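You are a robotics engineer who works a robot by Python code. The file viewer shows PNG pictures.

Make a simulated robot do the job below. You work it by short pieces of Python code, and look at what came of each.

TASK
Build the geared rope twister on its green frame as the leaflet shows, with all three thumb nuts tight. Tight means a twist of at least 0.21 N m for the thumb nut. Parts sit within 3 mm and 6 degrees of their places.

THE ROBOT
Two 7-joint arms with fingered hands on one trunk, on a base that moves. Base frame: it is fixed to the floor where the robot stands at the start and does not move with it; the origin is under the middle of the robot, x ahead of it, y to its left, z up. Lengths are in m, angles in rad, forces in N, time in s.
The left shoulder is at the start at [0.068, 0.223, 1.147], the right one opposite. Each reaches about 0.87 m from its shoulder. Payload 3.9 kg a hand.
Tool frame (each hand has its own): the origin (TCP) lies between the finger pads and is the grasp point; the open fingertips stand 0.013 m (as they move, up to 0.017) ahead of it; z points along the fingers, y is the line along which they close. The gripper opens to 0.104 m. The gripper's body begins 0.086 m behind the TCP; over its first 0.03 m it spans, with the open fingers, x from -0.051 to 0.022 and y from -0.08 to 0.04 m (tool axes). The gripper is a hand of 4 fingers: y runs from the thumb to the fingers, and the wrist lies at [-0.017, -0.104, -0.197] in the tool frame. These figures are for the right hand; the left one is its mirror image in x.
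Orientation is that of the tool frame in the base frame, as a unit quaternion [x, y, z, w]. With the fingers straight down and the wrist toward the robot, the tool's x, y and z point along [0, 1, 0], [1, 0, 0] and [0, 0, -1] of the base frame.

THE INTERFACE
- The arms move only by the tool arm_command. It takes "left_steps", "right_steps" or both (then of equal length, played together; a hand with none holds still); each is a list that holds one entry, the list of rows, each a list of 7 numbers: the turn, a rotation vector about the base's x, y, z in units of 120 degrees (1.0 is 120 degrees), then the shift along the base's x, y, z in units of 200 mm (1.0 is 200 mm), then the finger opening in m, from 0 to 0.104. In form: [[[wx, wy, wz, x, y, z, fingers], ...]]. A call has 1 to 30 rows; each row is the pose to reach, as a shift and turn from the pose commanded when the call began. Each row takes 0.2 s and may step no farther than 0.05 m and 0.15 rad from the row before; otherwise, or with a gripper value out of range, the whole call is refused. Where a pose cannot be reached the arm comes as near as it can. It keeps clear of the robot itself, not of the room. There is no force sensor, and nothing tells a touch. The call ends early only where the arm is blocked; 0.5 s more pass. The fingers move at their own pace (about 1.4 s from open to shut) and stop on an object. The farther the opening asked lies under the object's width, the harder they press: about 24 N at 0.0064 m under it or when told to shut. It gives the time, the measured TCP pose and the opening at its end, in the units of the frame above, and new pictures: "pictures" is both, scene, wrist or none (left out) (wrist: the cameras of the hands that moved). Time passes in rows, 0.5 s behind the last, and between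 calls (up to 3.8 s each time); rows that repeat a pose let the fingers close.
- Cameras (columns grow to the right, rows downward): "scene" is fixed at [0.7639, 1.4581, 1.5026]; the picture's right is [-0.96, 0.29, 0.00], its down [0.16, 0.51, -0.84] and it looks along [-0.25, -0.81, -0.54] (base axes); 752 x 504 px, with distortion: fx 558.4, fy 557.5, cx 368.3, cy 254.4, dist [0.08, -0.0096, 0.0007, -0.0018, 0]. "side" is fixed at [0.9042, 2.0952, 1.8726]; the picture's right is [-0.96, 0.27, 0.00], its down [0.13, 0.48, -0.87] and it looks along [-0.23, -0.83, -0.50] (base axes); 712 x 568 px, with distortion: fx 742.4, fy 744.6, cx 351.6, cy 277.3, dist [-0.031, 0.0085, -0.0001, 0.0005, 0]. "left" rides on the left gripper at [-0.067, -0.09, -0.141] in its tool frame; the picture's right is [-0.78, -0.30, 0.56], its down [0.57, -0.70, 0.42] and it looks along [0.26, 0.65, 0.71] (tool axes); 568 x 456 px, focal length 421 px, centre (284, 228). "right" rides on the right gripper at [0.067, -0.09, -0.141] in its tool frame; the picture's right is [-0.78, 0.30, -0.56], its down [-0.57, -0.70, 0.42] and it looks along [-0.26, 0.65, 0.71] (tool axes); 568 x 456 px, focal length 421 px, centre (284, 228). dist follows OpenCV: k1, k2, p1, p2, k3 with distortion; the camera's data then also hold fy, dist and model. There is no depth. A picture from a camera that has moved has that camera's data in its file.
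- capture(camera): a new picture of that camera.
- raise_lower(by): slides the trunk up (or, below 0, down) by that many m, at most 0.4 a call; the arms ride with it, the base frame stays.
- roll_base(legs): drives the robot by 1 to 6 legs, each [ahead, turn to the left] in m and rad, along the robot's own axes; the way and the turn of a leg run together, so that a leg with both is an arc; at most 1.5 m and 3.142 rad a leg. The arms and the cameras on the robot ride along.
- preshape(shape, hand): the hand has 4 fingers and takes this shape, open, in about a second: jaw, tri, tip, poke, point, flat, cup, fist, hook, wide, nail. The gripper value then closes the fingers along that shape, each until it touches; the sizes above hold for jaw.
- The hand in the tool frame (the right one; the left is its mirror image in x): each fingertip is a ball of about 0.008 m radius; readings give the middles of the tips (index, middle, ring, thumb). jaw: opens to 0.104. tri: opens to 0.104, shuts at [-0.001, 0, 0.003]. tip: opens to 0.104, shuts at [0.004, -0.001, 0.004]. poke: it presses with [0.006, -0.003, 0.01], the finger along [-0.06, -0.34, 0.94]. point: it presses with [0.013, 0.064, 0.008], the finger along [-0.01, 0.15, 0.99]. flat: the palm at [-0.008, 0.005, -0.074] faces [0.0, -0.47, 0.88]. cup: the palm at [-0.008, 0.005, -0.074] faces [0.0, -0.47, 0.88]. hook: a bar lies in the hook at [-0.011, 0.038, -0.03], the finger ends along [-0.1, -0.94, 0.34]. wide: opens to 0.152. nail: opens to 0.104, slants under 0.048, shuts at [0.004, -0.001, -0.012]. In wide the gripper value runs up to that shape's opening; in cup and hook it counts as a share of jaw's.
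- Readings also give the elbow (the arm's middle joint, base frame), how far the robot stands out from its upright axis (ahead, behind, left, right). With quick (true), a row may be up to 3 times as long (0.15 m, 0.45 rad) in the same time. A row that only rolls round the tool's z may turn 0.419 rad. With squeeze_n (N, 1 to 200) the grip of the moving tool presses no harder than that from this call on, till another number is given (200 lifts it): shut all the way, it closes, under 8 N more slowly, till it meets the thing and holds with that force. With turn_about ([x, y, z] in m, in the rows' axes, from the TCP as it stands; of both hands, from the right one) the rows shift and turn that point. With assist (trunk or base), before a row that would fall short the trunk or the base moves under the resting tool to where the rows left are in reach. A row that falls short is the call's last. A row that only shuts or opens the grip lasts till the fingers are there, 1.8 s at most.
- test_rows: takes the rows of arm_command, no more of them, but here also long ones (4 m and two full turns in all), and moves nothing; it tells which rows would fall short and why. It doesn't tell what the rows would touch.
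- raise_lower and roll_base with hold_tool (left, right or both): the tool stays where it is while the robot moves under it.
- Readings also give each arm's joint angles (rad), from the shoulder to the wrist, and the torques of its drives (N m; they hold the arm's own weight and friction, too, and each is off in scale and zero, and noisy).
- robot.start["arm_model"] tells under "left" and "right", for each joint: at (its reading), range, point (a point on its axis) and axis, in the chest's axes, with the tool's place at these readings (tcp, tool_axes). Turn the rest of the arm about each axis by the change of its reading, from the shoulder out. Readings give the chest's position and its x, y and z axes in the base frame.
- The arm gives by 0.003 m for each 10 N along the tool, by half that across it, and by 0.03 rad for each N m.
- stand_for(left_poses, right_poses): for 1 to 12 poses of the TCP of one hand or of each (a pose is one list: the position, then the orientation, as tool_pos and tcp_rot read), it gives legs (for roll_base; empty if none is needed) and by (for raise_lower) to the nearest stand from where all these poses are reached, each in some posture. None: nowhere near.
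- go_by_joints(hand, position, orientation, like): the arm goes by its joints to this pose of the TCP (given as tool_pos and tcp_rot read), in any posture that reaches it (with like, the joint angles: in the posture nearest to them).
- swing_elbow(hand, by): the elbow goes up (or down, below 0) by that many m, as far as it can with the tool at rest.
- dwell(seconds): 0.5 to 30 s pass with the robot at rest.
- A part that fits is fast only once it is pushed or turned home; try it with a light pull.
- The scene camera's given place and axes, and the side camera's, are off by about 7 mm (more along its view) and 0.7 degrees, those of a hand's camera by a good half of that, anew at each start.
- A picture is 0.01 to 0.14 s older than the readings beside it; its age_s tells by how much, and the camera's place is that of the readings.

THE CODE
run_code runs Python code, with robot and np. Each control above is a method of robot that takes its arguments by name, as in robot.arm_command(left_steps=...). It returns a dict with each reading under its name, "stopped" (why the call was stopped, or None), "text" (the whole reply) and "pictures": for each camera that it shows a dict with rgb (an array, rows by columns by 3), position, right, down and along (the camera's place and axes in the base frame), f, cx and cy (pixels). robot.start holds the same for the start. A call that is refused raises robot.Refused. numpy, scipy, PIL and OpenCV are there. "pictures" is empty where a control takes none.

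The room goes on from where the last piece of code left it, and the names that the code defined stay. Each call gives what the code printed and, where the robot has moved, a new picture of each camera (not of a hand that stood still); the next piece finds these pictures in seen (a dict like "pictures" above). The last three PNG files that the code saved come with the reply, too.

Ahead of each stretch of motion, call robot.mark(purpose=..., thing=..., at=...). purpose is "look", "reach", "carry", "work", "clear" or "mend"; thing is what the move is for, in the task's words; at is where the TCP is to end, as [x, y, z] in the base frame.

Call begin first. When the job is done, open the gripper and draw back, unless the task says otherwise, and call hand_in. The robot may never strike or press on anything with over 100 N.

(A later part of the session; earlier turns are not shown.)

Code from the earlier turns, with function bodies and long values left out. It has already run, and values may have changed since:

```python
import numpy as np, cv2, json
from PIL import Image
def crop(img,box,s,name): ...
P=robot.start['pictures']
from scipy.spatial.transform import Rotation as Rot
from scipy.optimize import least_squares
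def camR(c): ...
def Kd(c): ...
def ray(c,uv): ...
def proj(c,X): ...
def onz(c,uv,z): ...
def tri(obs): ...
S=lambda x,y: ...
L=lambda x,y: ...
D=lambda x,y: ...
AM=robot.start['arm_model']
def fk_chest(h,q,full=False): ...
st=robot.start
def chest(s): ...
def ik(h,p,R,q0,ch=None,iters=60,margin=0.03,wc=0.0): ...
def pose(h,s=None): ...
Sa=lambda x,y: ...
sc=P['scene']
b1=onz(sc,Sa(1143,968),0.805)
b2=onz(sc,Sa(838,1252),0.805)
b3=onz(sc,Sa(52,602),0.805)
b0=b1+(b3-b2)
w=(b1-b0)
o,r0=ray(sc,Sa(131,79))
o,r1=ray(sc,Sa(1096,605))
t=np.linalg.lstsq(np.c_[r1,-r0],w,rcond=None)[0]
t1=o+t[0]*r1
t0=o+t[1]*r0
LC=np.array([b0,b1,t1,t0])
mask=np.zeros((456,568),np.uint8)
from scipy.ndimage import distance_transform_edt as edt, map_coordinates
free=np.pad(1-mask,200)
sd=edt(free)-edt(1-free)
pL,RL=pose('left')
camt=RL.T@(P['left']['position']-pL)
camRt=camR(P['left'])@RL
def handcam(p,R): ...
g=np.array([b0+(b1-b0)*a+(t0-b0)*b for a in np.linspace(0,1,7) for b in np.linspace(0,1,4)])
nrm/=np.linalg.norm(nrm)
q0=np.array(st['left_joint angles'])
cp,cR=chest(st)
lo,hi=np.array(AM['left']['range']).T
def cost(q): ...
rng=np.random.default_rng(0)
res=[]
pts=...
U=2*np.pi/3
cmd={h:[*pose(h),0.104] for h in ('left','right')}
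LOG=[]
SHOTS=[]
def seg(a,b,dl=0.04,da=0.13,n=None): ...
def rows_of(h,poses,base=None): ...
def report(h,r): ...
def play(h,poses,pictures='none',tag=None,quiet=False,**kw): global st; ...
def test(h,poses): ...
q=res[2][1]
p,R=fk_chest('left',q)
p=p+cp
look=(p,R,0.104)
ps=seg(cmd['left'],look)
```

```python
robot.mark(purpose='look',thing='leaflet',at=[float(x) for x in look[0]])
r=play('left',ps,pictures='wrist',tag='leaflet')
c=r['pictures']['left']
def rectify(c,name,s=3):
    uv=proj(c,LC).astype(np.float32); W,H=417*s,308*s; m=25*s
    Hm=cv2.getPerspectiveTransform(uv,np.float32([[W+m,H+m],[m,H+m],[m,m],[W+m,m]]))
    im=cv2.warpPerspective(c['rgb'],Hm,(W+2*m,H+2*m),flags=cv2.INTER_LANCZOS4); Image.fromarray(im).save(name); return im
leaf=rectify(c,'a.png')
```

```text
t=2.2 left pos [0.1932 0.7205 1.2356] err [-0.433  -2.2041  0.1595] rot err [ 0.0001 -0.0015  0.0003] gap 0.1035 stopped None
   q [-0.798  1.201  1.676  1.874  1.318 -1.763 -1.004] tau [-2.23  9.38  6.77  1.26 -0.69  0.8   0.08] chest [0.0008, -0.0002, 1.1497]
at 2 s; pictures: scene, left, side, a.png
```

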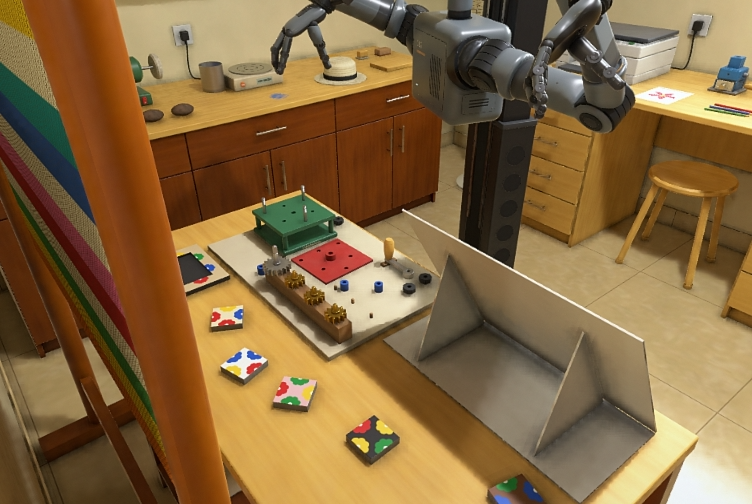

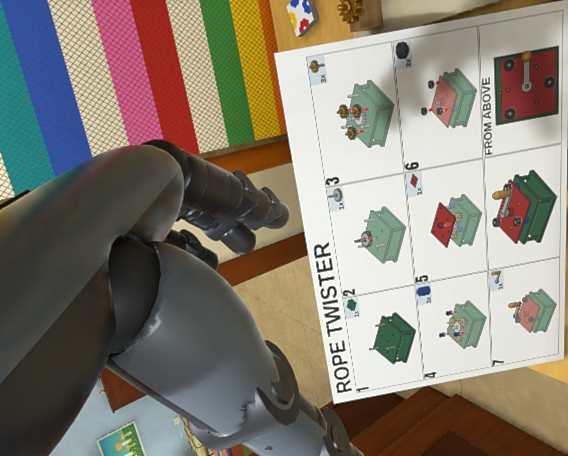

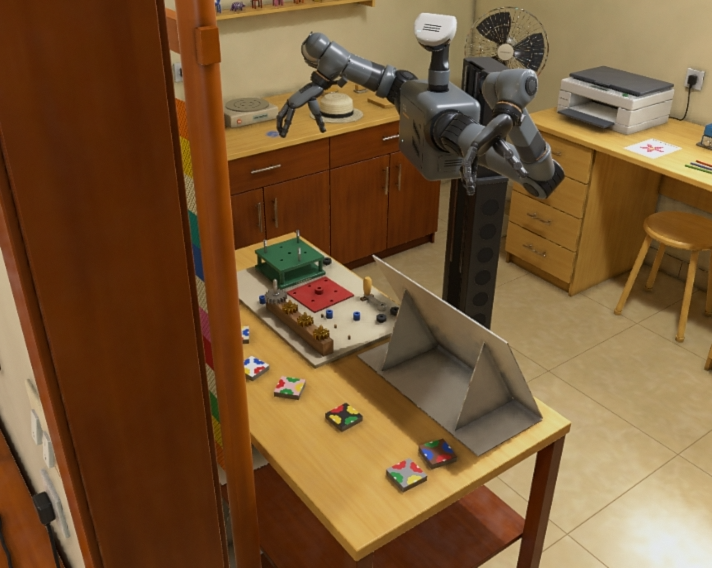

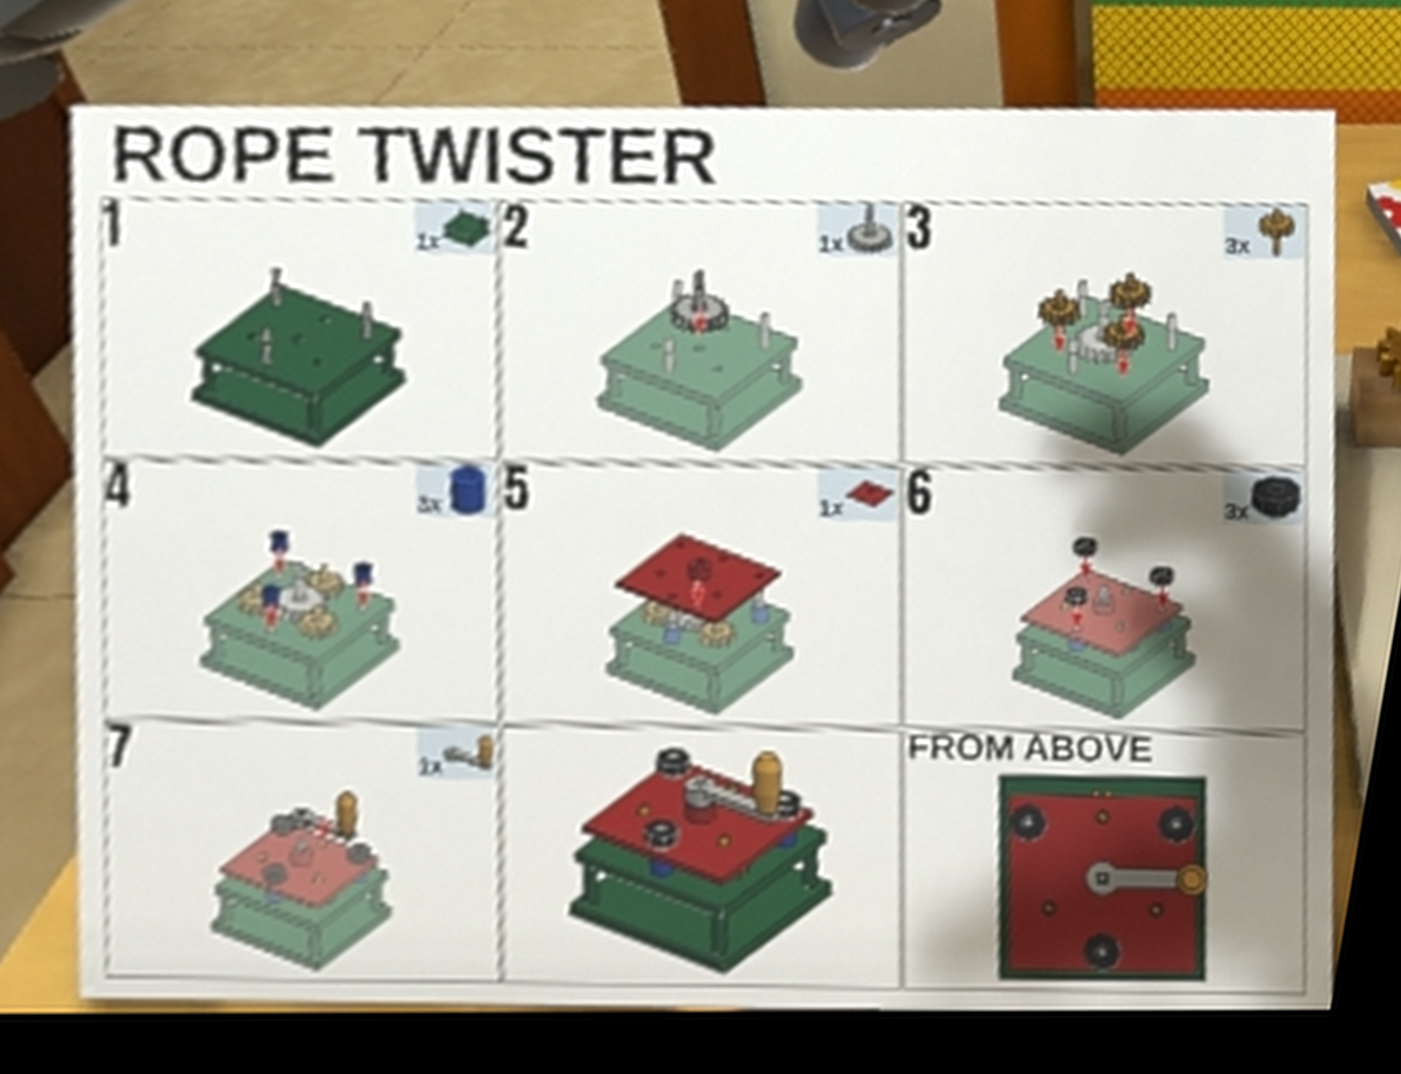

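```python
ims=[robot.capture(camera='left')['pictures']['left'] for i in range(4)]
print([np.abs(i['rgb'].astype(int)-ims[0]['rgb']).mean() for i in ims])
avg=dict(ims[0]); avg['rgb']=np.mean([i['rgb'] for i in ims],0).round().astype(np.uint8)
SHOTS[-1]['pic']=avg
im=rectify(avg,'a.png',s=6)
Image.fromarray(im[380:1460,1000:2640]).save('a.png')
Image.fromarray(im[1420:2020,180:1820]).save('b.png')
Image.fromarray(im[1420:2020,1780:2660]).resize((1320,900)).save('c.png')
```

```text
[np.float64(0.0), np.float64(13.174656123877769), np.float64(4.303335546907174), np.float64(3.063009636767976)]
at 2 s; pictures: a.png, b.png, c.png
```

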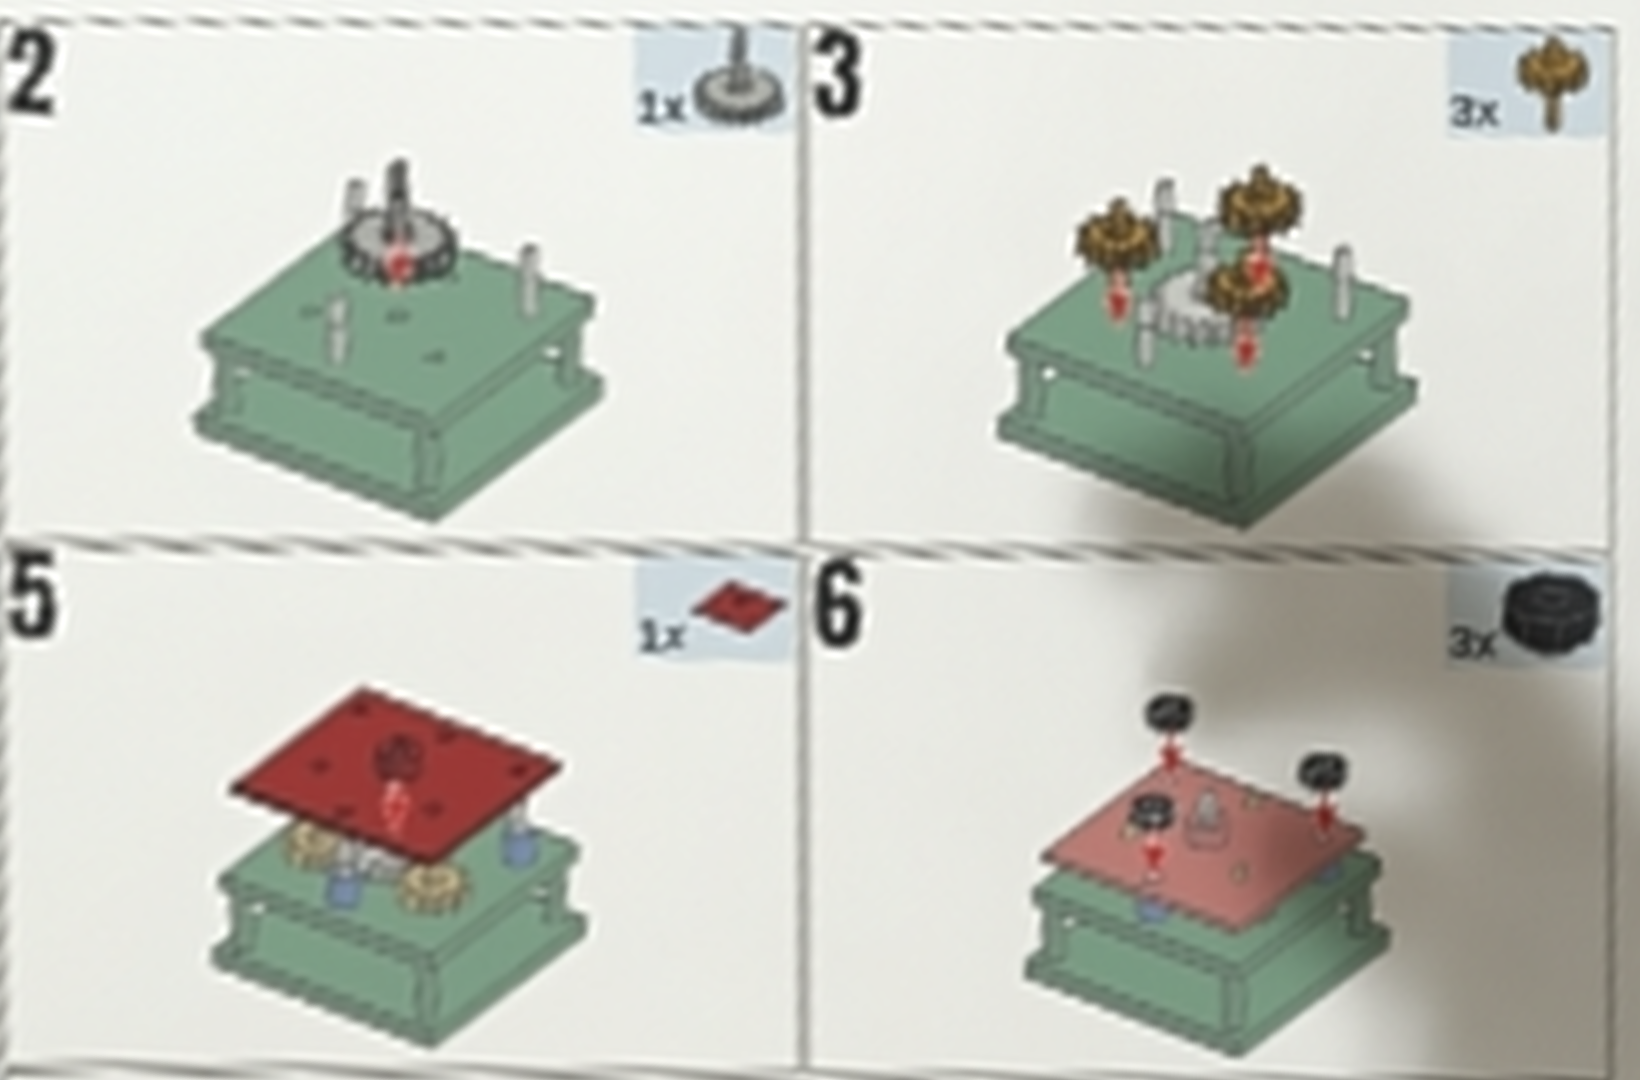

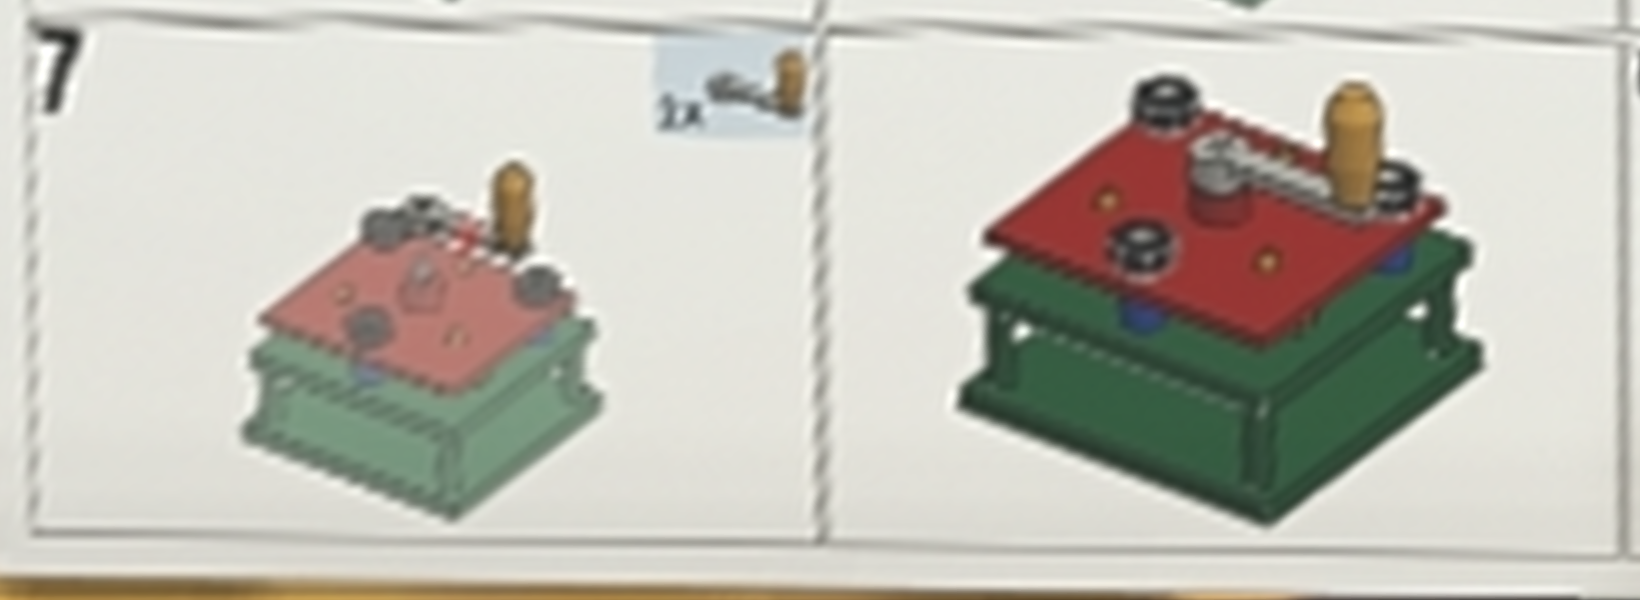

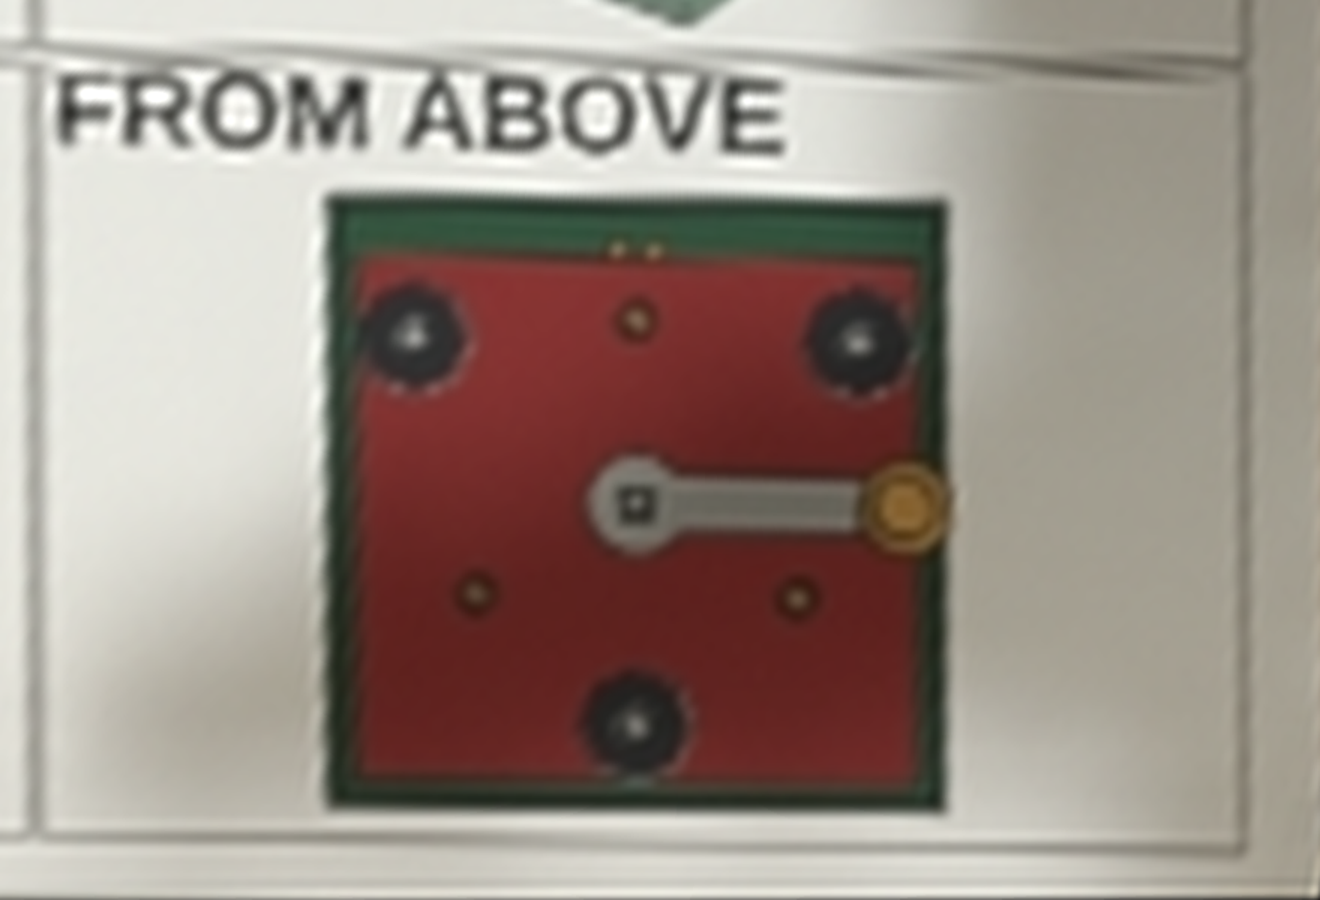

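```python
def Rdown(yaw):
    a=np.radians(yaw); y=np.array([np.cos(a),np.sin(a),0]); z=np.array([0,0,-1.]); return np.c_[np.cross(y,z),y,z]
def yawof(R): return np.degrees(np.arctan2(R[1,1],R[0,1]))
def sweep(h,p,dz,q0,y0=10,step=10):
    ch=(cp+[0,0,dz],cR); q,e=ik(h,p,Rdown(y0),q0,ch,iters=200)
    if e>1e-3: return None
    out=[]
    for s in (-1,1):
        qq=q.copy(); y=y0
        while abs(y-y0)<300:
            q2,e=ik(h,p,Rdown(y+s*step),qq,ch)
            if e>5e-4 or np.abs(q2-qq).max()>0.6: break
            qq=q2;y+=s*step
        out.append(y)
    return out,q.round(2)
T={'centre':(0.581,0.265,0.9),'studF':(0.646,0.246,0.91),'studL':(0.562,0.316,0.91),'studN':(0.545,0.208,0.91),'sun':(0.654,0.456,0.88),'p3':(0.576,0.648,0.87),'sp3':(0.684,0.407,0.825),'n2':(0.356,0.55,0.825),'n3':(0.44,0.27,0.825)}
for dz in (0,0.08,0.16,0.24,0.32):
    print('dz',dz)
    for k,p in T.items(): print('  ',k,sweep('left',p,dz,q0))
print(onz(P['scene'],S(742,246),0.826))
```

```text
dz 0
   centre ([-210, 110], array([ 0.38,  0.96, -0.45,  2.08,  0.55, -1.43,  0.95]))
   studF ([-120, 150], array([ 0.63,  0.9 , -0.59,  1.84,  0.59, -1.4 ,  0.94]))
   studL ([-200, 120], array([ 0.23,  0.99, -0.25,  2.12,  0.61, -1.42,  0.83]))
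   studN ([-30, 20], array([-0.98,  2.53,  0.67,  2.18,  0.9 , -0.74,  1.85]))
   sun ([-60, 120], array([ 0.43,  0.94, -0.2 ,  1.52,  0.75, -1.19,  0.41]))
   p3 ([-20, 120], array([ 0.33,  0.98,  0.19,  1.19,  0.94, -1.17, -0.16]))
   sp3 ([-60, 110], array([ 0.5 ,  0.8 , -0.33,  1.4 ,  0.61, -1.1 ,  0.48]))
   n2 ([-180, 240], array([-0.38,  0.44,  0.66,  2.13,  0.77, -1.37, -0.18]))
   n3 ([-90, 40], array([-1.12,  2.26,  0.4 ,  2.36,  0.26, -0.75,  2.09]))
dz 0.08
   centre ([-210, 120], array([ 0.33,  0.96, -0.6 ,  1.98,  0.43, -1.24,  1.03]))
   studF ([-110, 130], array([ 0.5 ,  0.75, -0.58,  1.73,  0.41, -1.28,  0.89]))
   studL ([-200, 190], array([ 0.13,  0.8 , -0.28,  2.02,  0.4 , -1.31,  0.74]))
   studN None
   sun ([-50, 120], array([ 0.38,  0.79, -0.19,  1.4 ,  0.62, -1.06,  0.34]))
   p3 ([-10, 110], array([ 0.34,  0.87,  0.18,  1.05,  0.89, -1.03, -0.26]))
   sp3 ([-40, 90], array([ 0.47,  0.66, -0.32,  1.22,  0.51, -0.94,  0.41]))
   n2 ([-180, 240], array([-0.39,  0.35,  0.57,  1.99,  0.69, -1.19, -0.29]))
   n3 None
dz 0.16
   centre ([-200, 160], array([ 0.21,  0.73, -0.55,  1.8 ,  0.23, -1.13,  0.91]))
   studF ([-100, 120], array([ 0.4 ,  0.6 , -0.56,  1.56,  0.26, -1.13,  0.84]))
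   studL ([-200, 180], array([ 0.06,  0.65, -0.31,  1.85,  0.25, -1.15,  0.67]))
   studN None
   sun ([-40, 100], array([ 0.38,  0.65, -0.19,  1.2 ,  0.54, -0.9 ,  0.26]))
   p3 ([0, 100], array([ 0.44,  0.78,  0.15,  0.77,  0.89, -0.86, -0.43]))
   sp3 ([-20, 70], array([ 0.51,  0.52, -0.31,  0.94,  0.45, -0.74,  0.33]))
   n2 ([-170, 220], array([-0.36,  0.3 ,  0.51,  1.79,  0.67, -1.02, -0.4 ]))
   n3 ([-290, 150], array([-0.03,  1.09, -0.87,  2.01, -0.07, -0.91,  1.45]))
dz 0.24
   centre ([-110, 130], array([ 0.13,  0.47, -0.45,  1.56,  0.05, -0.96,  0.76]))
   studF ([-80, 100], array([ 0.36,  0.44, -0.52,  1.32,  0.12, -0.94,  0.79]))
   studL ([-120, 150], array([ 0.03,  0.45, -0.27,  1.63,  0.11, -0.97,  0.56]))
   studN ([-50, 160], array([ 0.29,  0.81, -0.93,  1.75,  0.08, -1.02,  1.3 ]))
   sun ([-20, 80], array([ 0.45,  0.53, -0.18,  0.89,  0.51, -0.69,  0.15]))
   p3 None
   sp3 ([10, 40], array([ 0.88,  0.5 , -1.66,  0.36,  1.57, -0.21,  0.44]))
   n2 ([-90, 200], array([-0.29,  0.28,  0.47,  1.53,  0.69, -0.83, -0.52]))
   n3 ([-290, 180], array([-0.11,  0.81, -0.78,  1.71, -0.21, -0.76,  1.33]))
dz 0.32
   centre ([-80, 100], array([ 0.14,  0.25, -0.32,  1.24, -0.09, -0.74,  0.65]))
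   studF ([-50, 70], array([ 0.4 ,  0.31, -0.5 ,  0.98,  0.01, -0.7 ,  0.8 ]))
   studL ([-80, 120], array([ 0.06,  0.29, -0.22,  1.34,  0.02, -0.75,  0.49]))
   studN ([-50, 120], array([ 0.17,  0.54, -0.78,  1.44, -0.1 , -0.85,  1.16]))
   sun None
   p3 None
   sp3 None
   n2 ([-40, 150], array([-0.18,  0.32,  0.43,  1.19,  0.82, -0.64, -0.7 ]))
   n3 ([-120, 150], array([-0.16,  0.44, -0.56,  1.34, -0.37, -0.54,  1.12]))
[0.4738 0.2543 0.826 ]
at 2 s; pictures: none, as the robot has not moved
```

```python
robot.mark(purpose='reach',thing='big gear',at=[0.654,0.456,0.87])
r=robot.preshape(shape='tri',hand='left'); st=r
print(r['left_fingertips'],r['left_finger_gap'],r['left_tool_pos'])
KP={'hc':(0.5811,0.2651,0.8728),'studF':(0.646,0.2455,0.9114),'studN':(0.545,0.208,0.911),'sun':(0.654,0.456,0.87),'p1':(0.627,0.519,0.87),'p3':(0.576,0.648,0.87),'boss':(0.527,0.405,0.83),'sp3':(0.684,0.407,0.826)}
for p,yaw in [((0.55,0.47,1.04),10),((0.56,0.45,1.03),0),((0.6,0.46,1.0),-10),((0.654,0.456,0.95),0),((0.654,0.456,0.95),20)]:
    c=handcam(np.array(p),Rdown(yaw)); print(p,yaw,{k:proj(c,v)[0].round().tolist() for k,v in KP.items()})
```

```text
[[-0.0124, 0.0589, 0.0028], [0.0106, 0.0604, 0.0041], [0.0305, -0.0065, -0.051], [0.0004, -0.06, 0.0011]] 0.1036 [0.1929, 0.7204, 1.2355]
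(0.55, 0.47, 1.04) 10 {'hc': [733.0, 212.0], 'studF': [699.0, 79.0], 'studN': [998.0, 173.0], 'sun': [389.0, 251.0], 'p1': [332.0, 308.0], 'p3': [221.0, 412.0], 'boss': [535.0, 394.0], 'sp3': [446.0, 220.0]}
(0.56, 0.45, 1.03) 0 {'hc': [654.0, 197.0], 'studF': [600.0, 81.0], 'studN': [860.0, 133.0], 'sun': [349.0, 277.0], 'p1': [301.0, 342.0], 'p3': [199.0, 473.0], 'boss': [511.0, 401.0], 'sp3': [401.0, 239.0]}
(0.6, 0.46, 1.0) -10 {'hc': [687.0, 166.0], 'studF': [602.0, 50.0], 'studN': [923.0, 56.0], 'sun': [353.0, 305.0], 'p1': [308.0, 391.0], 'p3': [204.0, 578.0], 'boss': [571.0, 426.0], 'sp3': [401.0, 256.0]}
(0.654, 0.456, 0.95) 0 {'hc': [947.0, 258.0], 'studF': [828.0, 41.0], 'studN': [1796.0, 141.0], 'sun': [361.0, 353.0], 'p1': [287.0, 453.0], 'p3': [134.0, 649.0], 'boss': [644.0, 598.0], 'sp3': [433.0, 288.0]}
(0.654, 0.456, 0.95) 20 {'hc': [1096.0, 524.0], 'studF': [1095.0, 209.0], 'studN': [3360.0, 1185.0], 'sun': [361.0, 353.0], 'p1': [268.0, 416.0], 'p3': [112.0, 515.0], 'boss': [550.0, 667.0], 'sp3': [460.0, 306.0]}
at 3 s; pictures: scene, side
```

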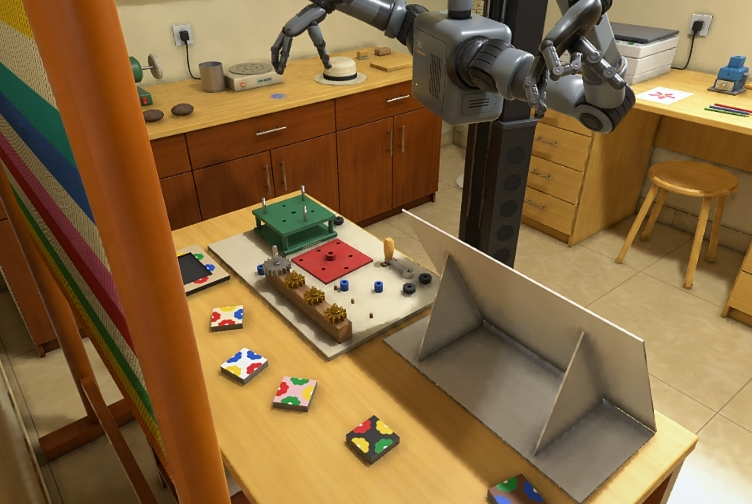

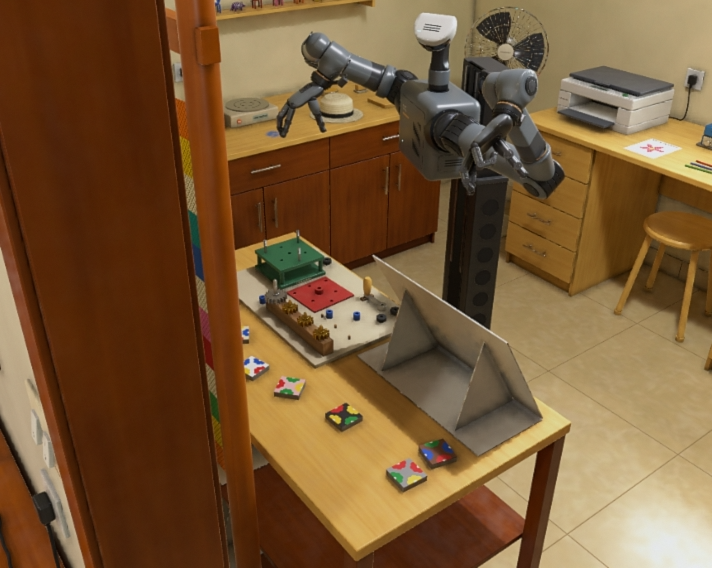

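```python
wp=(np.array([0.50,0.43,1.06]),Rdown(-12),0.09)
c=handcam(wp[0],wp[1]); print({k:proj(c,v)[0].round().tolist() for k,v in KP.items()})
ps=seg(cmd['left'],wp,dl=0.042)
r=play('left',ps,pictures='wrist',tag='wayA')
print(r['left_fingertips'])
def shot(h='left',n=3,tag=None):
    ims=[robot.capture(camera=h)['pictures'][h] for i in range(n)]
    a=dict(ims[-1]); a['rgb']=np.mean([i['rgb'] for i in ims],0).round().astype(np.uint8)
    return a
SHOTS[-1]['pic']=shot()
c=SHOTS[-1]['pic']; print(c['position'],r['pictures']['left']['position'])
crop(c['rgb'],(220,0,568,456),3,'a.png')
```

```text
{'hc': [504.0, 170.0], 'studF': [452.0, 94.0], 'studN': [601.0, 105.0], 'sun': [300.0, 275.0], 'p1': [268.0, 338.0], 'p3': [195.0, 472.0], 'boss': [440.0, 346.0], 'sp3': [340.0, 241.0]}
t=6.0 left pos [0.4988 0.4301 1.061 ] err [-1.2  0.1  1. ] rot err [0.0044 0.001  0.0012] gap 0.0869 stopped None
   q [-0.667  1.691  0.848  2.033  1.682 -1.051  0.199] tau [ 7.59  6.65 10.31 -1.53 -0.81  0.81 -0.02] chest [-0.0001, 0.0004, 1.1496]
[[-0.0117, 0.0525, 0.004], [0.0116, 0.0527, 0.0037], [0.03, -0.0069, -0.0539], [-0.0005, -0.0535, 0.0016]]
[0.3979 0.3816 1.1999] [0.3979 0.3816 1.1999]
at 6 s; pictures: scene, left, side, a.png
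```

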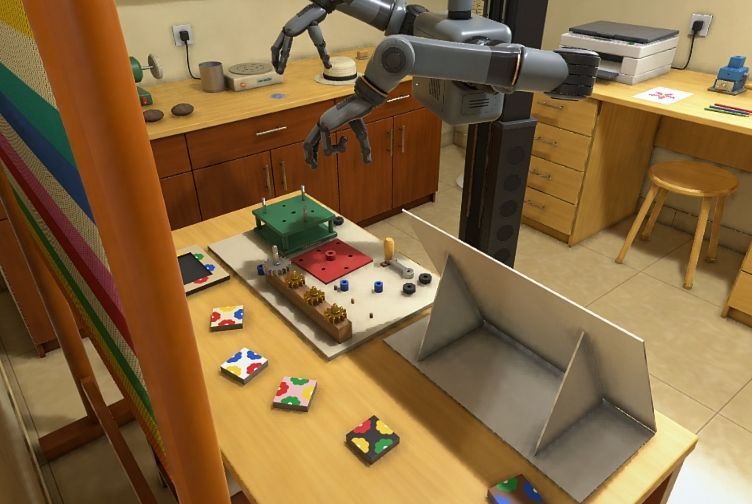

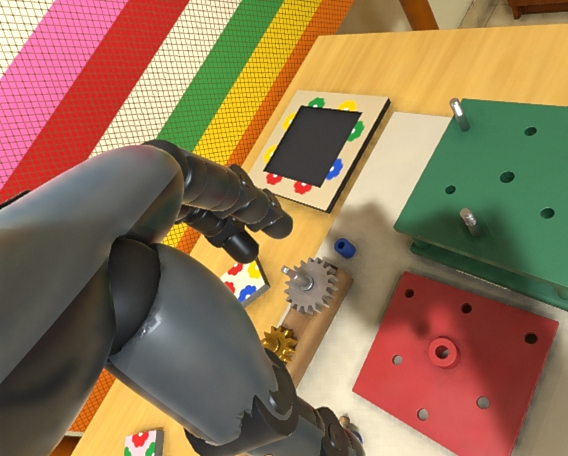

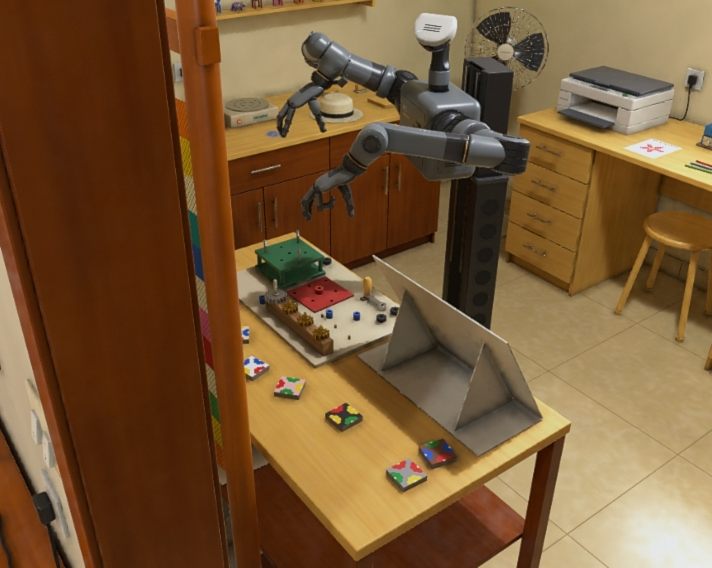

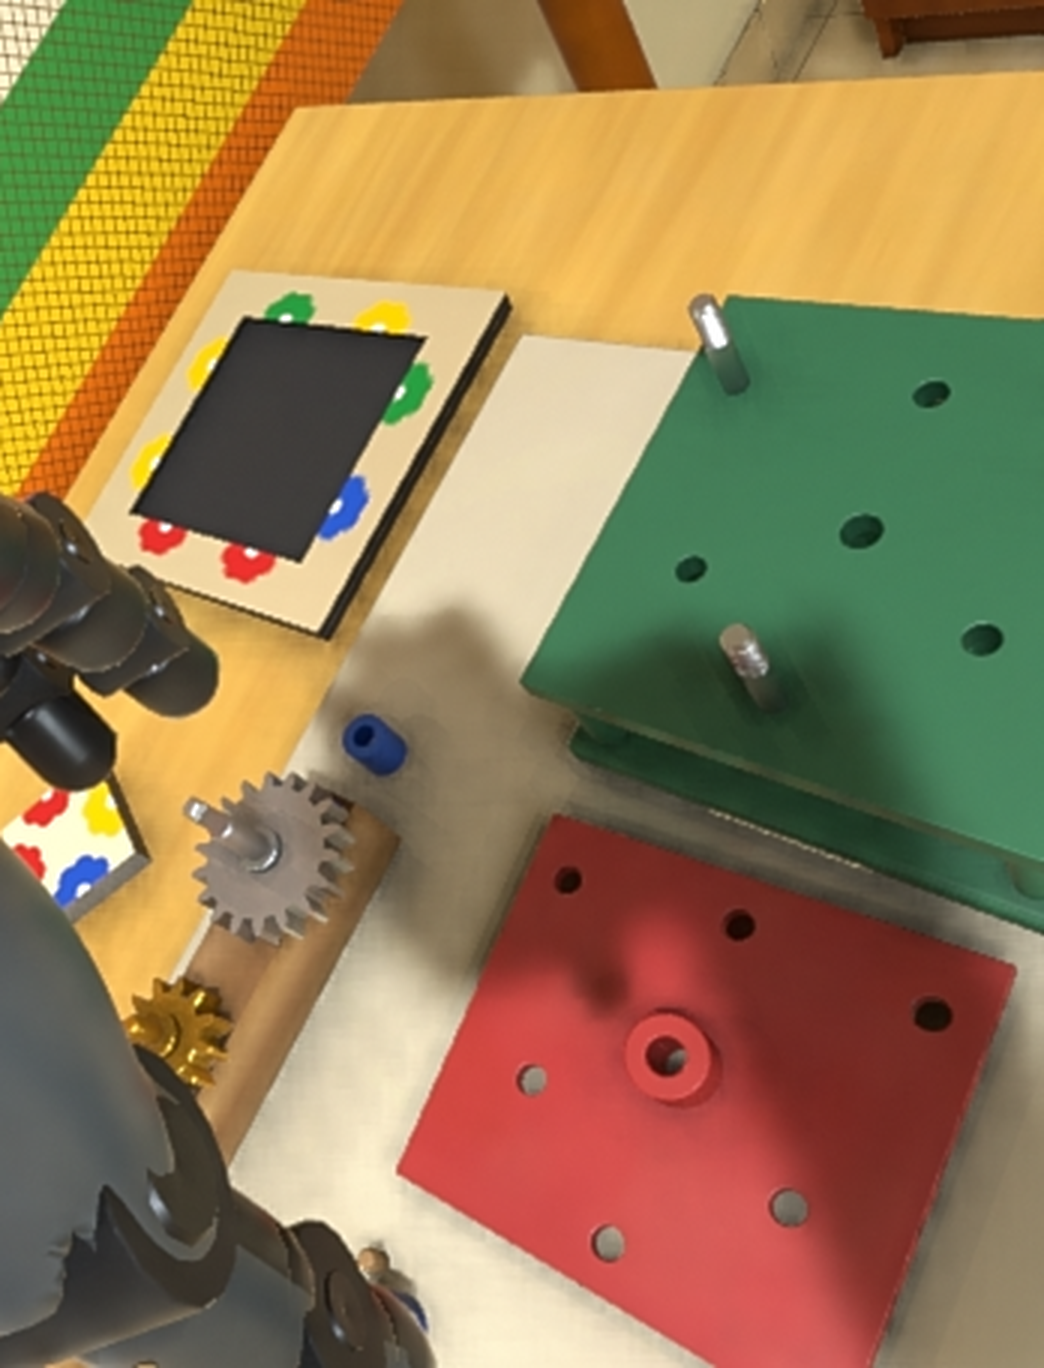

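```python
def ortho(c,ctr,z,half,s=8,yaw=0):
    # top view; image up = +x (turned by yaw), image right = -y
    n=int(2*half*1000*s); a=(np.arange(n)-(n-1)/2)/s/1000
    A,B=np.meshgrid(a,a); cy_,sy_=np.cos(np.radians(yaw)),np.sin(np.radians(yaw))
    X=ctr[0]+(-B)*cy_-(-A)*sy_; Y=ctr[1]+(-B)*sy_+(-A)*cy_
    uv=proj(c,np.c_[X.ravel(),Y.ravel(),np.full(n*n,z)]).astype(np.float32).reshape(n,n,2)
    return cv2.remap(c['rgb'],uv[...,0],uv[...,1],cv2.INTER_CUBIC)
def side_by(ims,name):
    h=max(i.shape[0] for i in ims); Image.fromarray(np.hstack([np.pad(i,((0,h-i.shape[0]),(0,6),(0,0))) for i in ims])).save(name)
cA=SHOTS[-1]['pic']; c0=P['left']
pts2={'hc':(861,531),'h1':(931,393),'h2':(981,639),'h3':(690,569),'boss':(667,1056),'pc1':(553,814),'pc2':(1017,967),'pc4':(397,1171),'sp3':(365,735),'suntop':(193,808),'matc':(523,335),'studFtop':(704,303),'studLtop':(737,637)}
for k,b in pts2.items(): print(k,*tri([(c0,L(*pts[k][1])),(cA,L(*b))]))
for a,b in [((439,88),(246,318)),((595,113),(425,339)),((455,293),(301,562)),((314,247),(131,512)),((615,368),(521,681)),((846,77),(729,295))]:
    print(*tri([(c0,L(*a)),(cA,L(*b))]))
side_by([ortho(c,(0.652,0.453),0.864,0.045,8) for c in (c0,cA)],'a.png')
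side_by([ortho(c,(0.58,0.262),0.872,0.11,3.5,yaw=20) for c in (c0,cA)],'b.png')
side_by([ortho(c0,(0.626,0.516),0.86,0.03,8),ortho(c0,(0.6,0.58),0.86,0.03,8),ortho(c0,(0.574,0.644),0.86,0.03,8)],'c.png')
```

```text
Traceback (most recent call last):
  File "code11", line 13, in <module>
    for k,b in pts2.items(): print(k,*tri([(c0,L(*pts[k][1])),(cA,L(*b))]))
                                                  ~~~^^^
IndexError: only integers, slices (`:`), ellipsis (`...`), numpy.newaxis (`None`) and integer or boolean arrays are valid indices
at 6 s; pictures: none, as the robot has not moved
```

```python
PT0={'hc':((517,212),(900,263),(357,198)),'h1':((470,179),(983,160),(307,162)),'h2':((612,206),(968,343),(451,194)),'h3':((470,255),(763,287),(309,240)),
'studFtop':((367,140),(814,68),(210,122)),'studLtop':((573,180),(778,314),(416,170)),
'boss':((702,415),(670,652),(535,407)),'pc1':((506,450),(624,492),(341,435)),'pc2':((738,343),(947,607),(572,338)),'pc3':((915,450),(742,903),(744,449)),'pc4':((682,566),(453,735),(508,549)),
'sp1':((772,560),(418,823),(596,546)),'sp2':((943,566),(430,999),(760,560)),'sp3':((355,484),(485,427),(194,463)),
'n1':((1096,582),(443,1180),(908,576)),'n2':((1177,535),(562,1280),(990,533)),'crk':((1094,502),(606,1158),(913,508)),
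'suntop':((424,381),(344,438),(270,358)),'knob':((994,345),(686,960),(822,345)),'matc':((90,381),(680,117),None)}
for k,b in pts2.items(): print(k,*tri([(c0,L(*PT0[k][1])),(cA,L(*b))]))
for a,b in [((439,88),(246,318)),((595,113),(425,339)),((455,293),(301,562)),((314,247),(131,512)),((615,368),(521,681)),((846,77),(729,295))]:
    print(*tri([(c0,L(*a)),(cA,L(*b))]))
side_by([ortho(c,(0.652,0.453),0.864,0.045,8) for c in (c0,cA)],'a.png')
side_by([ortho(c,(0.58,0.262),0.872,0.11,3.5,yaw=20) for c in (c0,cA)],'b.png')
side_by([ortho(c0,(0.626,0.516),0.86,0.03,8),ortho(c0,(0.6,0.58),0.86,0.03,8),ortho(c0,(0.574,0.644),0.86,0.03,8)],'c.png')
```

```text
hc [0.5783 0.268  0.8676] [0.0004, 0.0004]
h1 [0.5947 0.2249 0.867 ] [0.0006, 0.0006]
h2 [0.534  0.2754 0.8673] [0.0006, 0.0006]
h3 [0.6066 0.3031 0.8684] [0.0005, 0.0005]
boss [0.5236 0.4076 0.8261] [0.0003, 0.0003]
pc1 [0.611  0.3816 0.8104] [0.0007, 0.0007]
pc2 [0.487 0.325 0.81 ] [0.0004, 0.0004]
pc4 [0.5567 0.4961 0.8122] [0.0006, 0.0006]
sp3 [0.6841 0.4099 0.8173] [0.0008, 0.0008]
suntop [0.6506 0.4597 0.8975] [0.0008, 0.0008]
matc [0.7868 0.2476 0.8029] [0.0009, 0.0009]
studFtop [0.643  0.2486 0.9065] [0.0004, 0.0004]
studLtop [0.5589 0.319  0.9071] [0.0006, 0.0006]
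[0.9217 0.3151 0.814 ] [0.0, 0.0]
[0.8134 0.2753 0.8169] [0.0009, 0.0009]
[0.7748 0.381  0.8141] [0.0006, 0.0006]
[0.8839 0.422  0.812 ] [0.0001, 0.0001]
[0.6217 0.3595 0.8647] [0.0006, 0.0006]
[0.6729 0.2238 0.8646] [0.0004, 0.0004]
at 6 s; pictures: a.png, b.png, c.png
```

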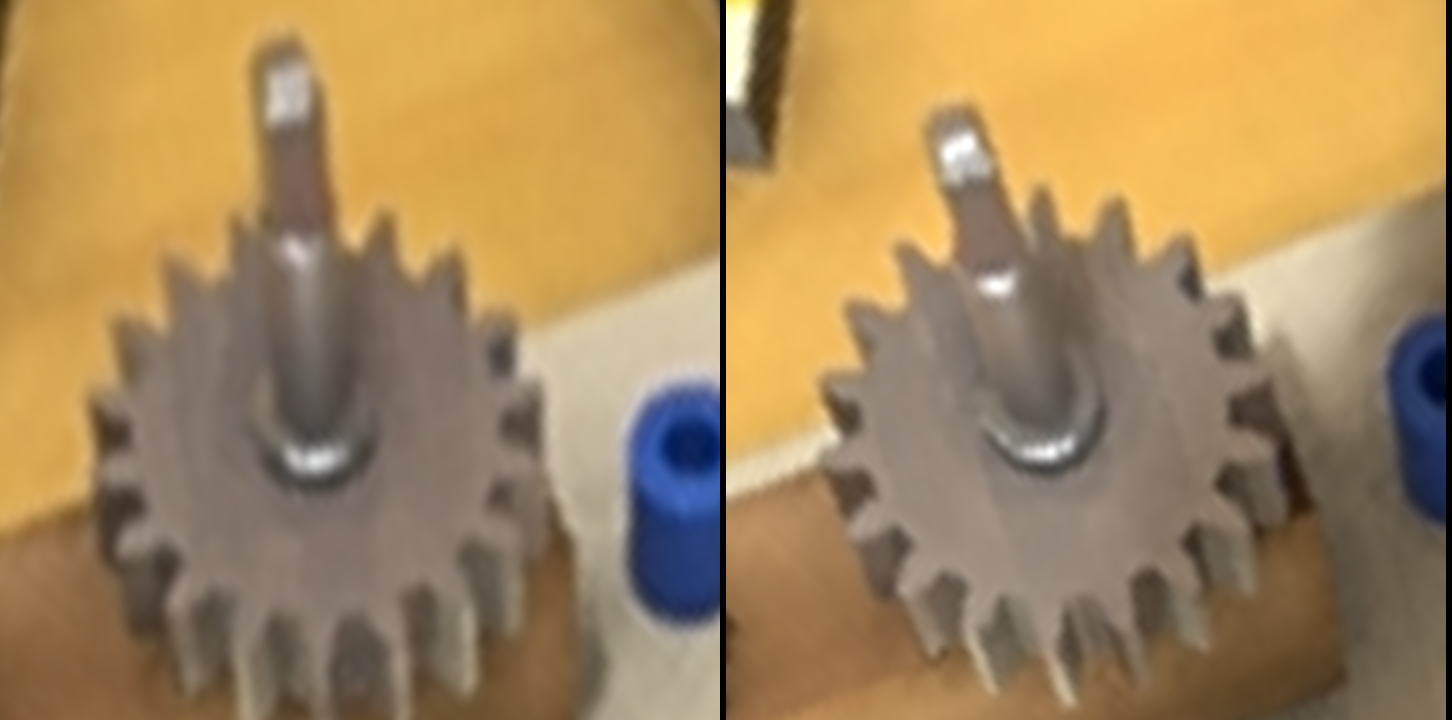

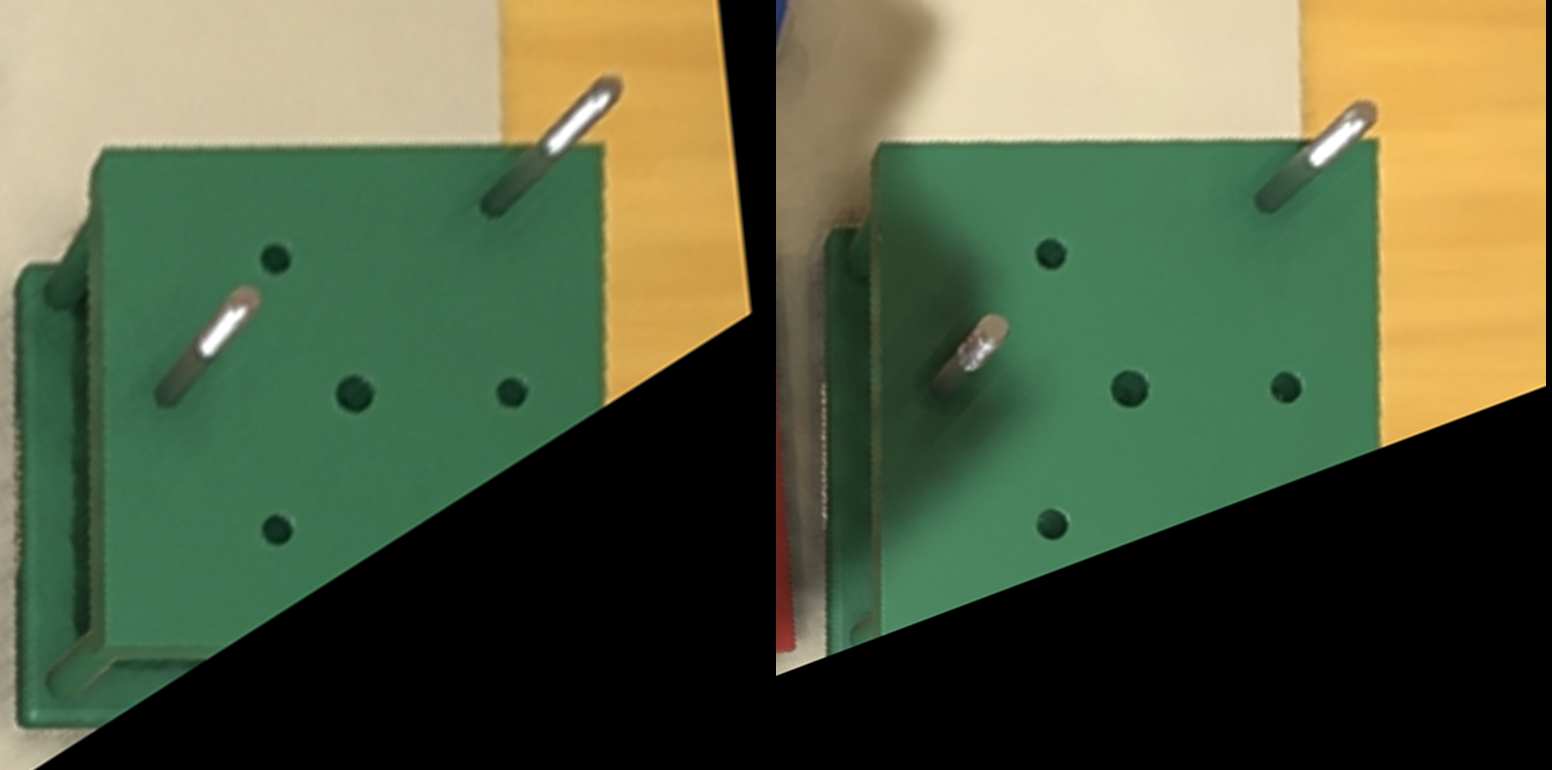

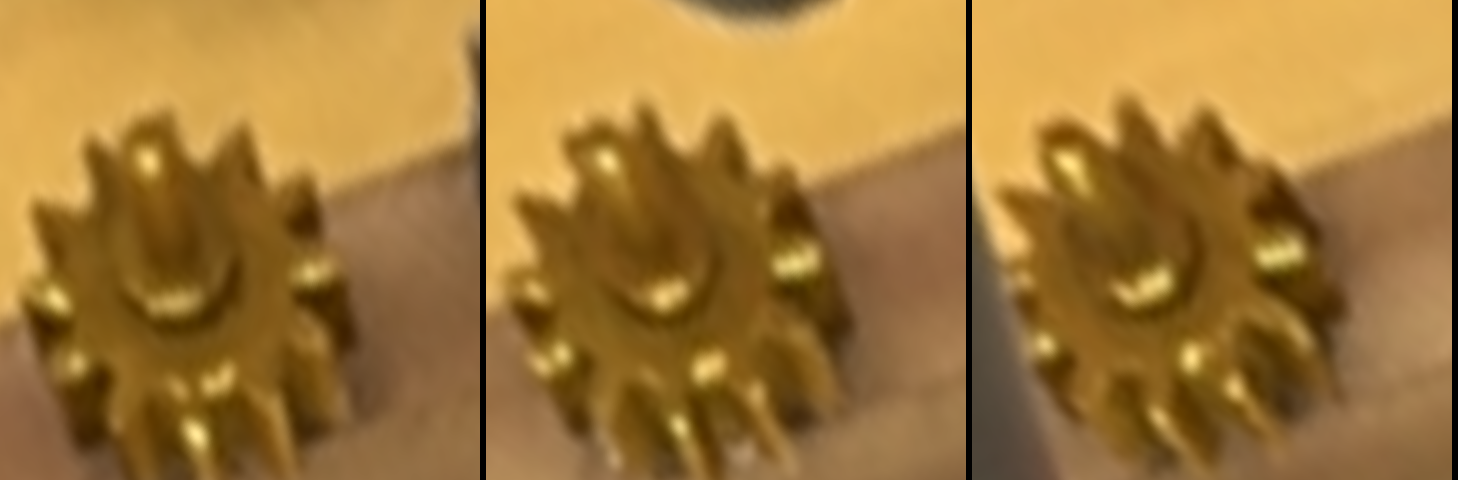

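```python
for s in SHOTS:
    h=s['h']; p,R=pose(h,s['s']); c=s['pic']
    f,FR=fk_chest(h,s['s'][h+'_joint angles']); cc,cRR=chest(s['s'])
    print(s['tag'],h,R.T@(c['position']-p)*1000,Rot.from_matrix(camR(c)@R).as_rotvec(),'fk-p',(cc+cRR@f-p)*1000, s['s']['robot x, y, heading'])
print(LOG[-1][3]['text'])
print(LOG[0][3]['pictures']['left']['position'],SHOTS[2]['pic']['position'])
```

```text
start left [ -68.3979  -90.8979 -139.775 ] [0.629  0.8228 2.4395] fk-p [-0.5532 -1.3522  0.6378] [0.003, -0.002, 0.005]
start right [  67.2  -90.7 -139.3] [ 0.6282 -0.8183 -2.4406] fk-p [ 0.2641 -0.866   1.1486] [0.003, -0.002, 0.005]
leaflet left [ -66.798   -90.4956 -138.9362] [0.6261 0.8224 2.4395] fk-p [-0.3777  1.1315  0.5323] [0.003, -0.002, 0.005]
wayA left [ -67.7428  -88.9528 -139.0129] [0.6275 0.8216 2.4423] fk-p [ 0.1533 -0.2476 -0.2689] [0.003, -0.002, 0.005]
time: 6.0
left_tool_pos: [0.4988, 0.4301, 1.061]
left_tcp_rot: [0.777, 0.63, 0.001, -0.002]
left_finger_gap: 0.0869
left_shape: tri
left_fingertips: [[-0.0117, 0.0525, 0.004], [0.0116, 0.0527, 0.0037], [0.03, -0.0069, -0.0539], [-0.0005, -0.0535, 0.0016]]
left_joint angles: [-0.667, 1.691, 0.848, 2.033, 1.682, -1.051, 0.199]
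left_joint torques: [7.59, 6.65, 10.31, -1.53, -0.81, 0.81, -0.02]
left_elbow: [0.0534, 0.5061, 1.2022]
right_tool_pos: [0.4883, 0.0693, 1.1565]
right_tcp_rot: [0.707, 0.707, 0.0, 0.0]
right_finger_gap: 0.1039
right_shape: jaw
right_fingertips: [[0.0124, 0.0594, 0.0033], [-0.011, 0.0597, 0.004], [-0.0353, 0.0602, 0.0004], [-0.0002, -0.0596, 0.001]]
right_joint angles: [1.84, 0.73, -1.072, 1.644, -1.81, 1.691, -1.869]
right_joint torques: [9.38, 4.2, 8.1, -2.93, -0.17, -0.2, 0.19]
right_elbow: [0.3497, -0.2797, 1.2848]
left joints allow a turn about the tool's z of: [1.92, -2.793]
trunk travel left (down, up): [-0.6, 0.34]
robot x, y, heading: [0.003, -0.002, 0.005]
stands out: [0.578, 0.235, 0.577, 0.347]
chest position: [-0.0001, 0.0004, 1.1496]
chest axes: [[1.0, 0.0, 0.0004], [0.0, 1.0, -0.0003], [-0.0004, 0.0003, 1.0]]
[0.0901 0.5952 1.3106] [0.0901 0.5952 1.3106]
at 6 s; pictures: none, as the robot has not moved
```

```python
wp=(np.array([0.635,0.455,0.945]),Rdown(15),0.085)
ps=seg(cmd['left'],wp,dl=0.035)
r=play('left',ps,pictures='wrist',tag='sunpre')
print(r['left_fingertips']); print([l for l in r['text'].split('\n') if 'allow' in l])
SHOTS[-1]['pic']=shot(); c=SHOTS[-1]['pic']
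crop(c['rgb'],(220,100,568,456),3,'a.png')
```

```text
t=7.7 left pos [0.6348 0.4567 0.9437] err [-0.2  1.7 -1.3] rot err [ 0.0012  0.0016 -0.0052] gap 0.0817 stopped None
   q [-1.021  2.431  0.557  1.599  1.599 -0.447  0.929] tau [13.12  1.22  7.1  -4.98 -0.76  0.55  0.03] chest [0.0008, 0.0005, 1.1468]
[[-0.0114, 0.0497, 0.0039], [0.011, 0.0491, 0.0045], [0.03, -0.0069, -0.0539], [0.0002, -0.051, 0.0019]]
["left joints allow a turn about the tool's z of: [0.0, -0.698]"]
at 8 s; pictures: scene, left, side, a.png
```

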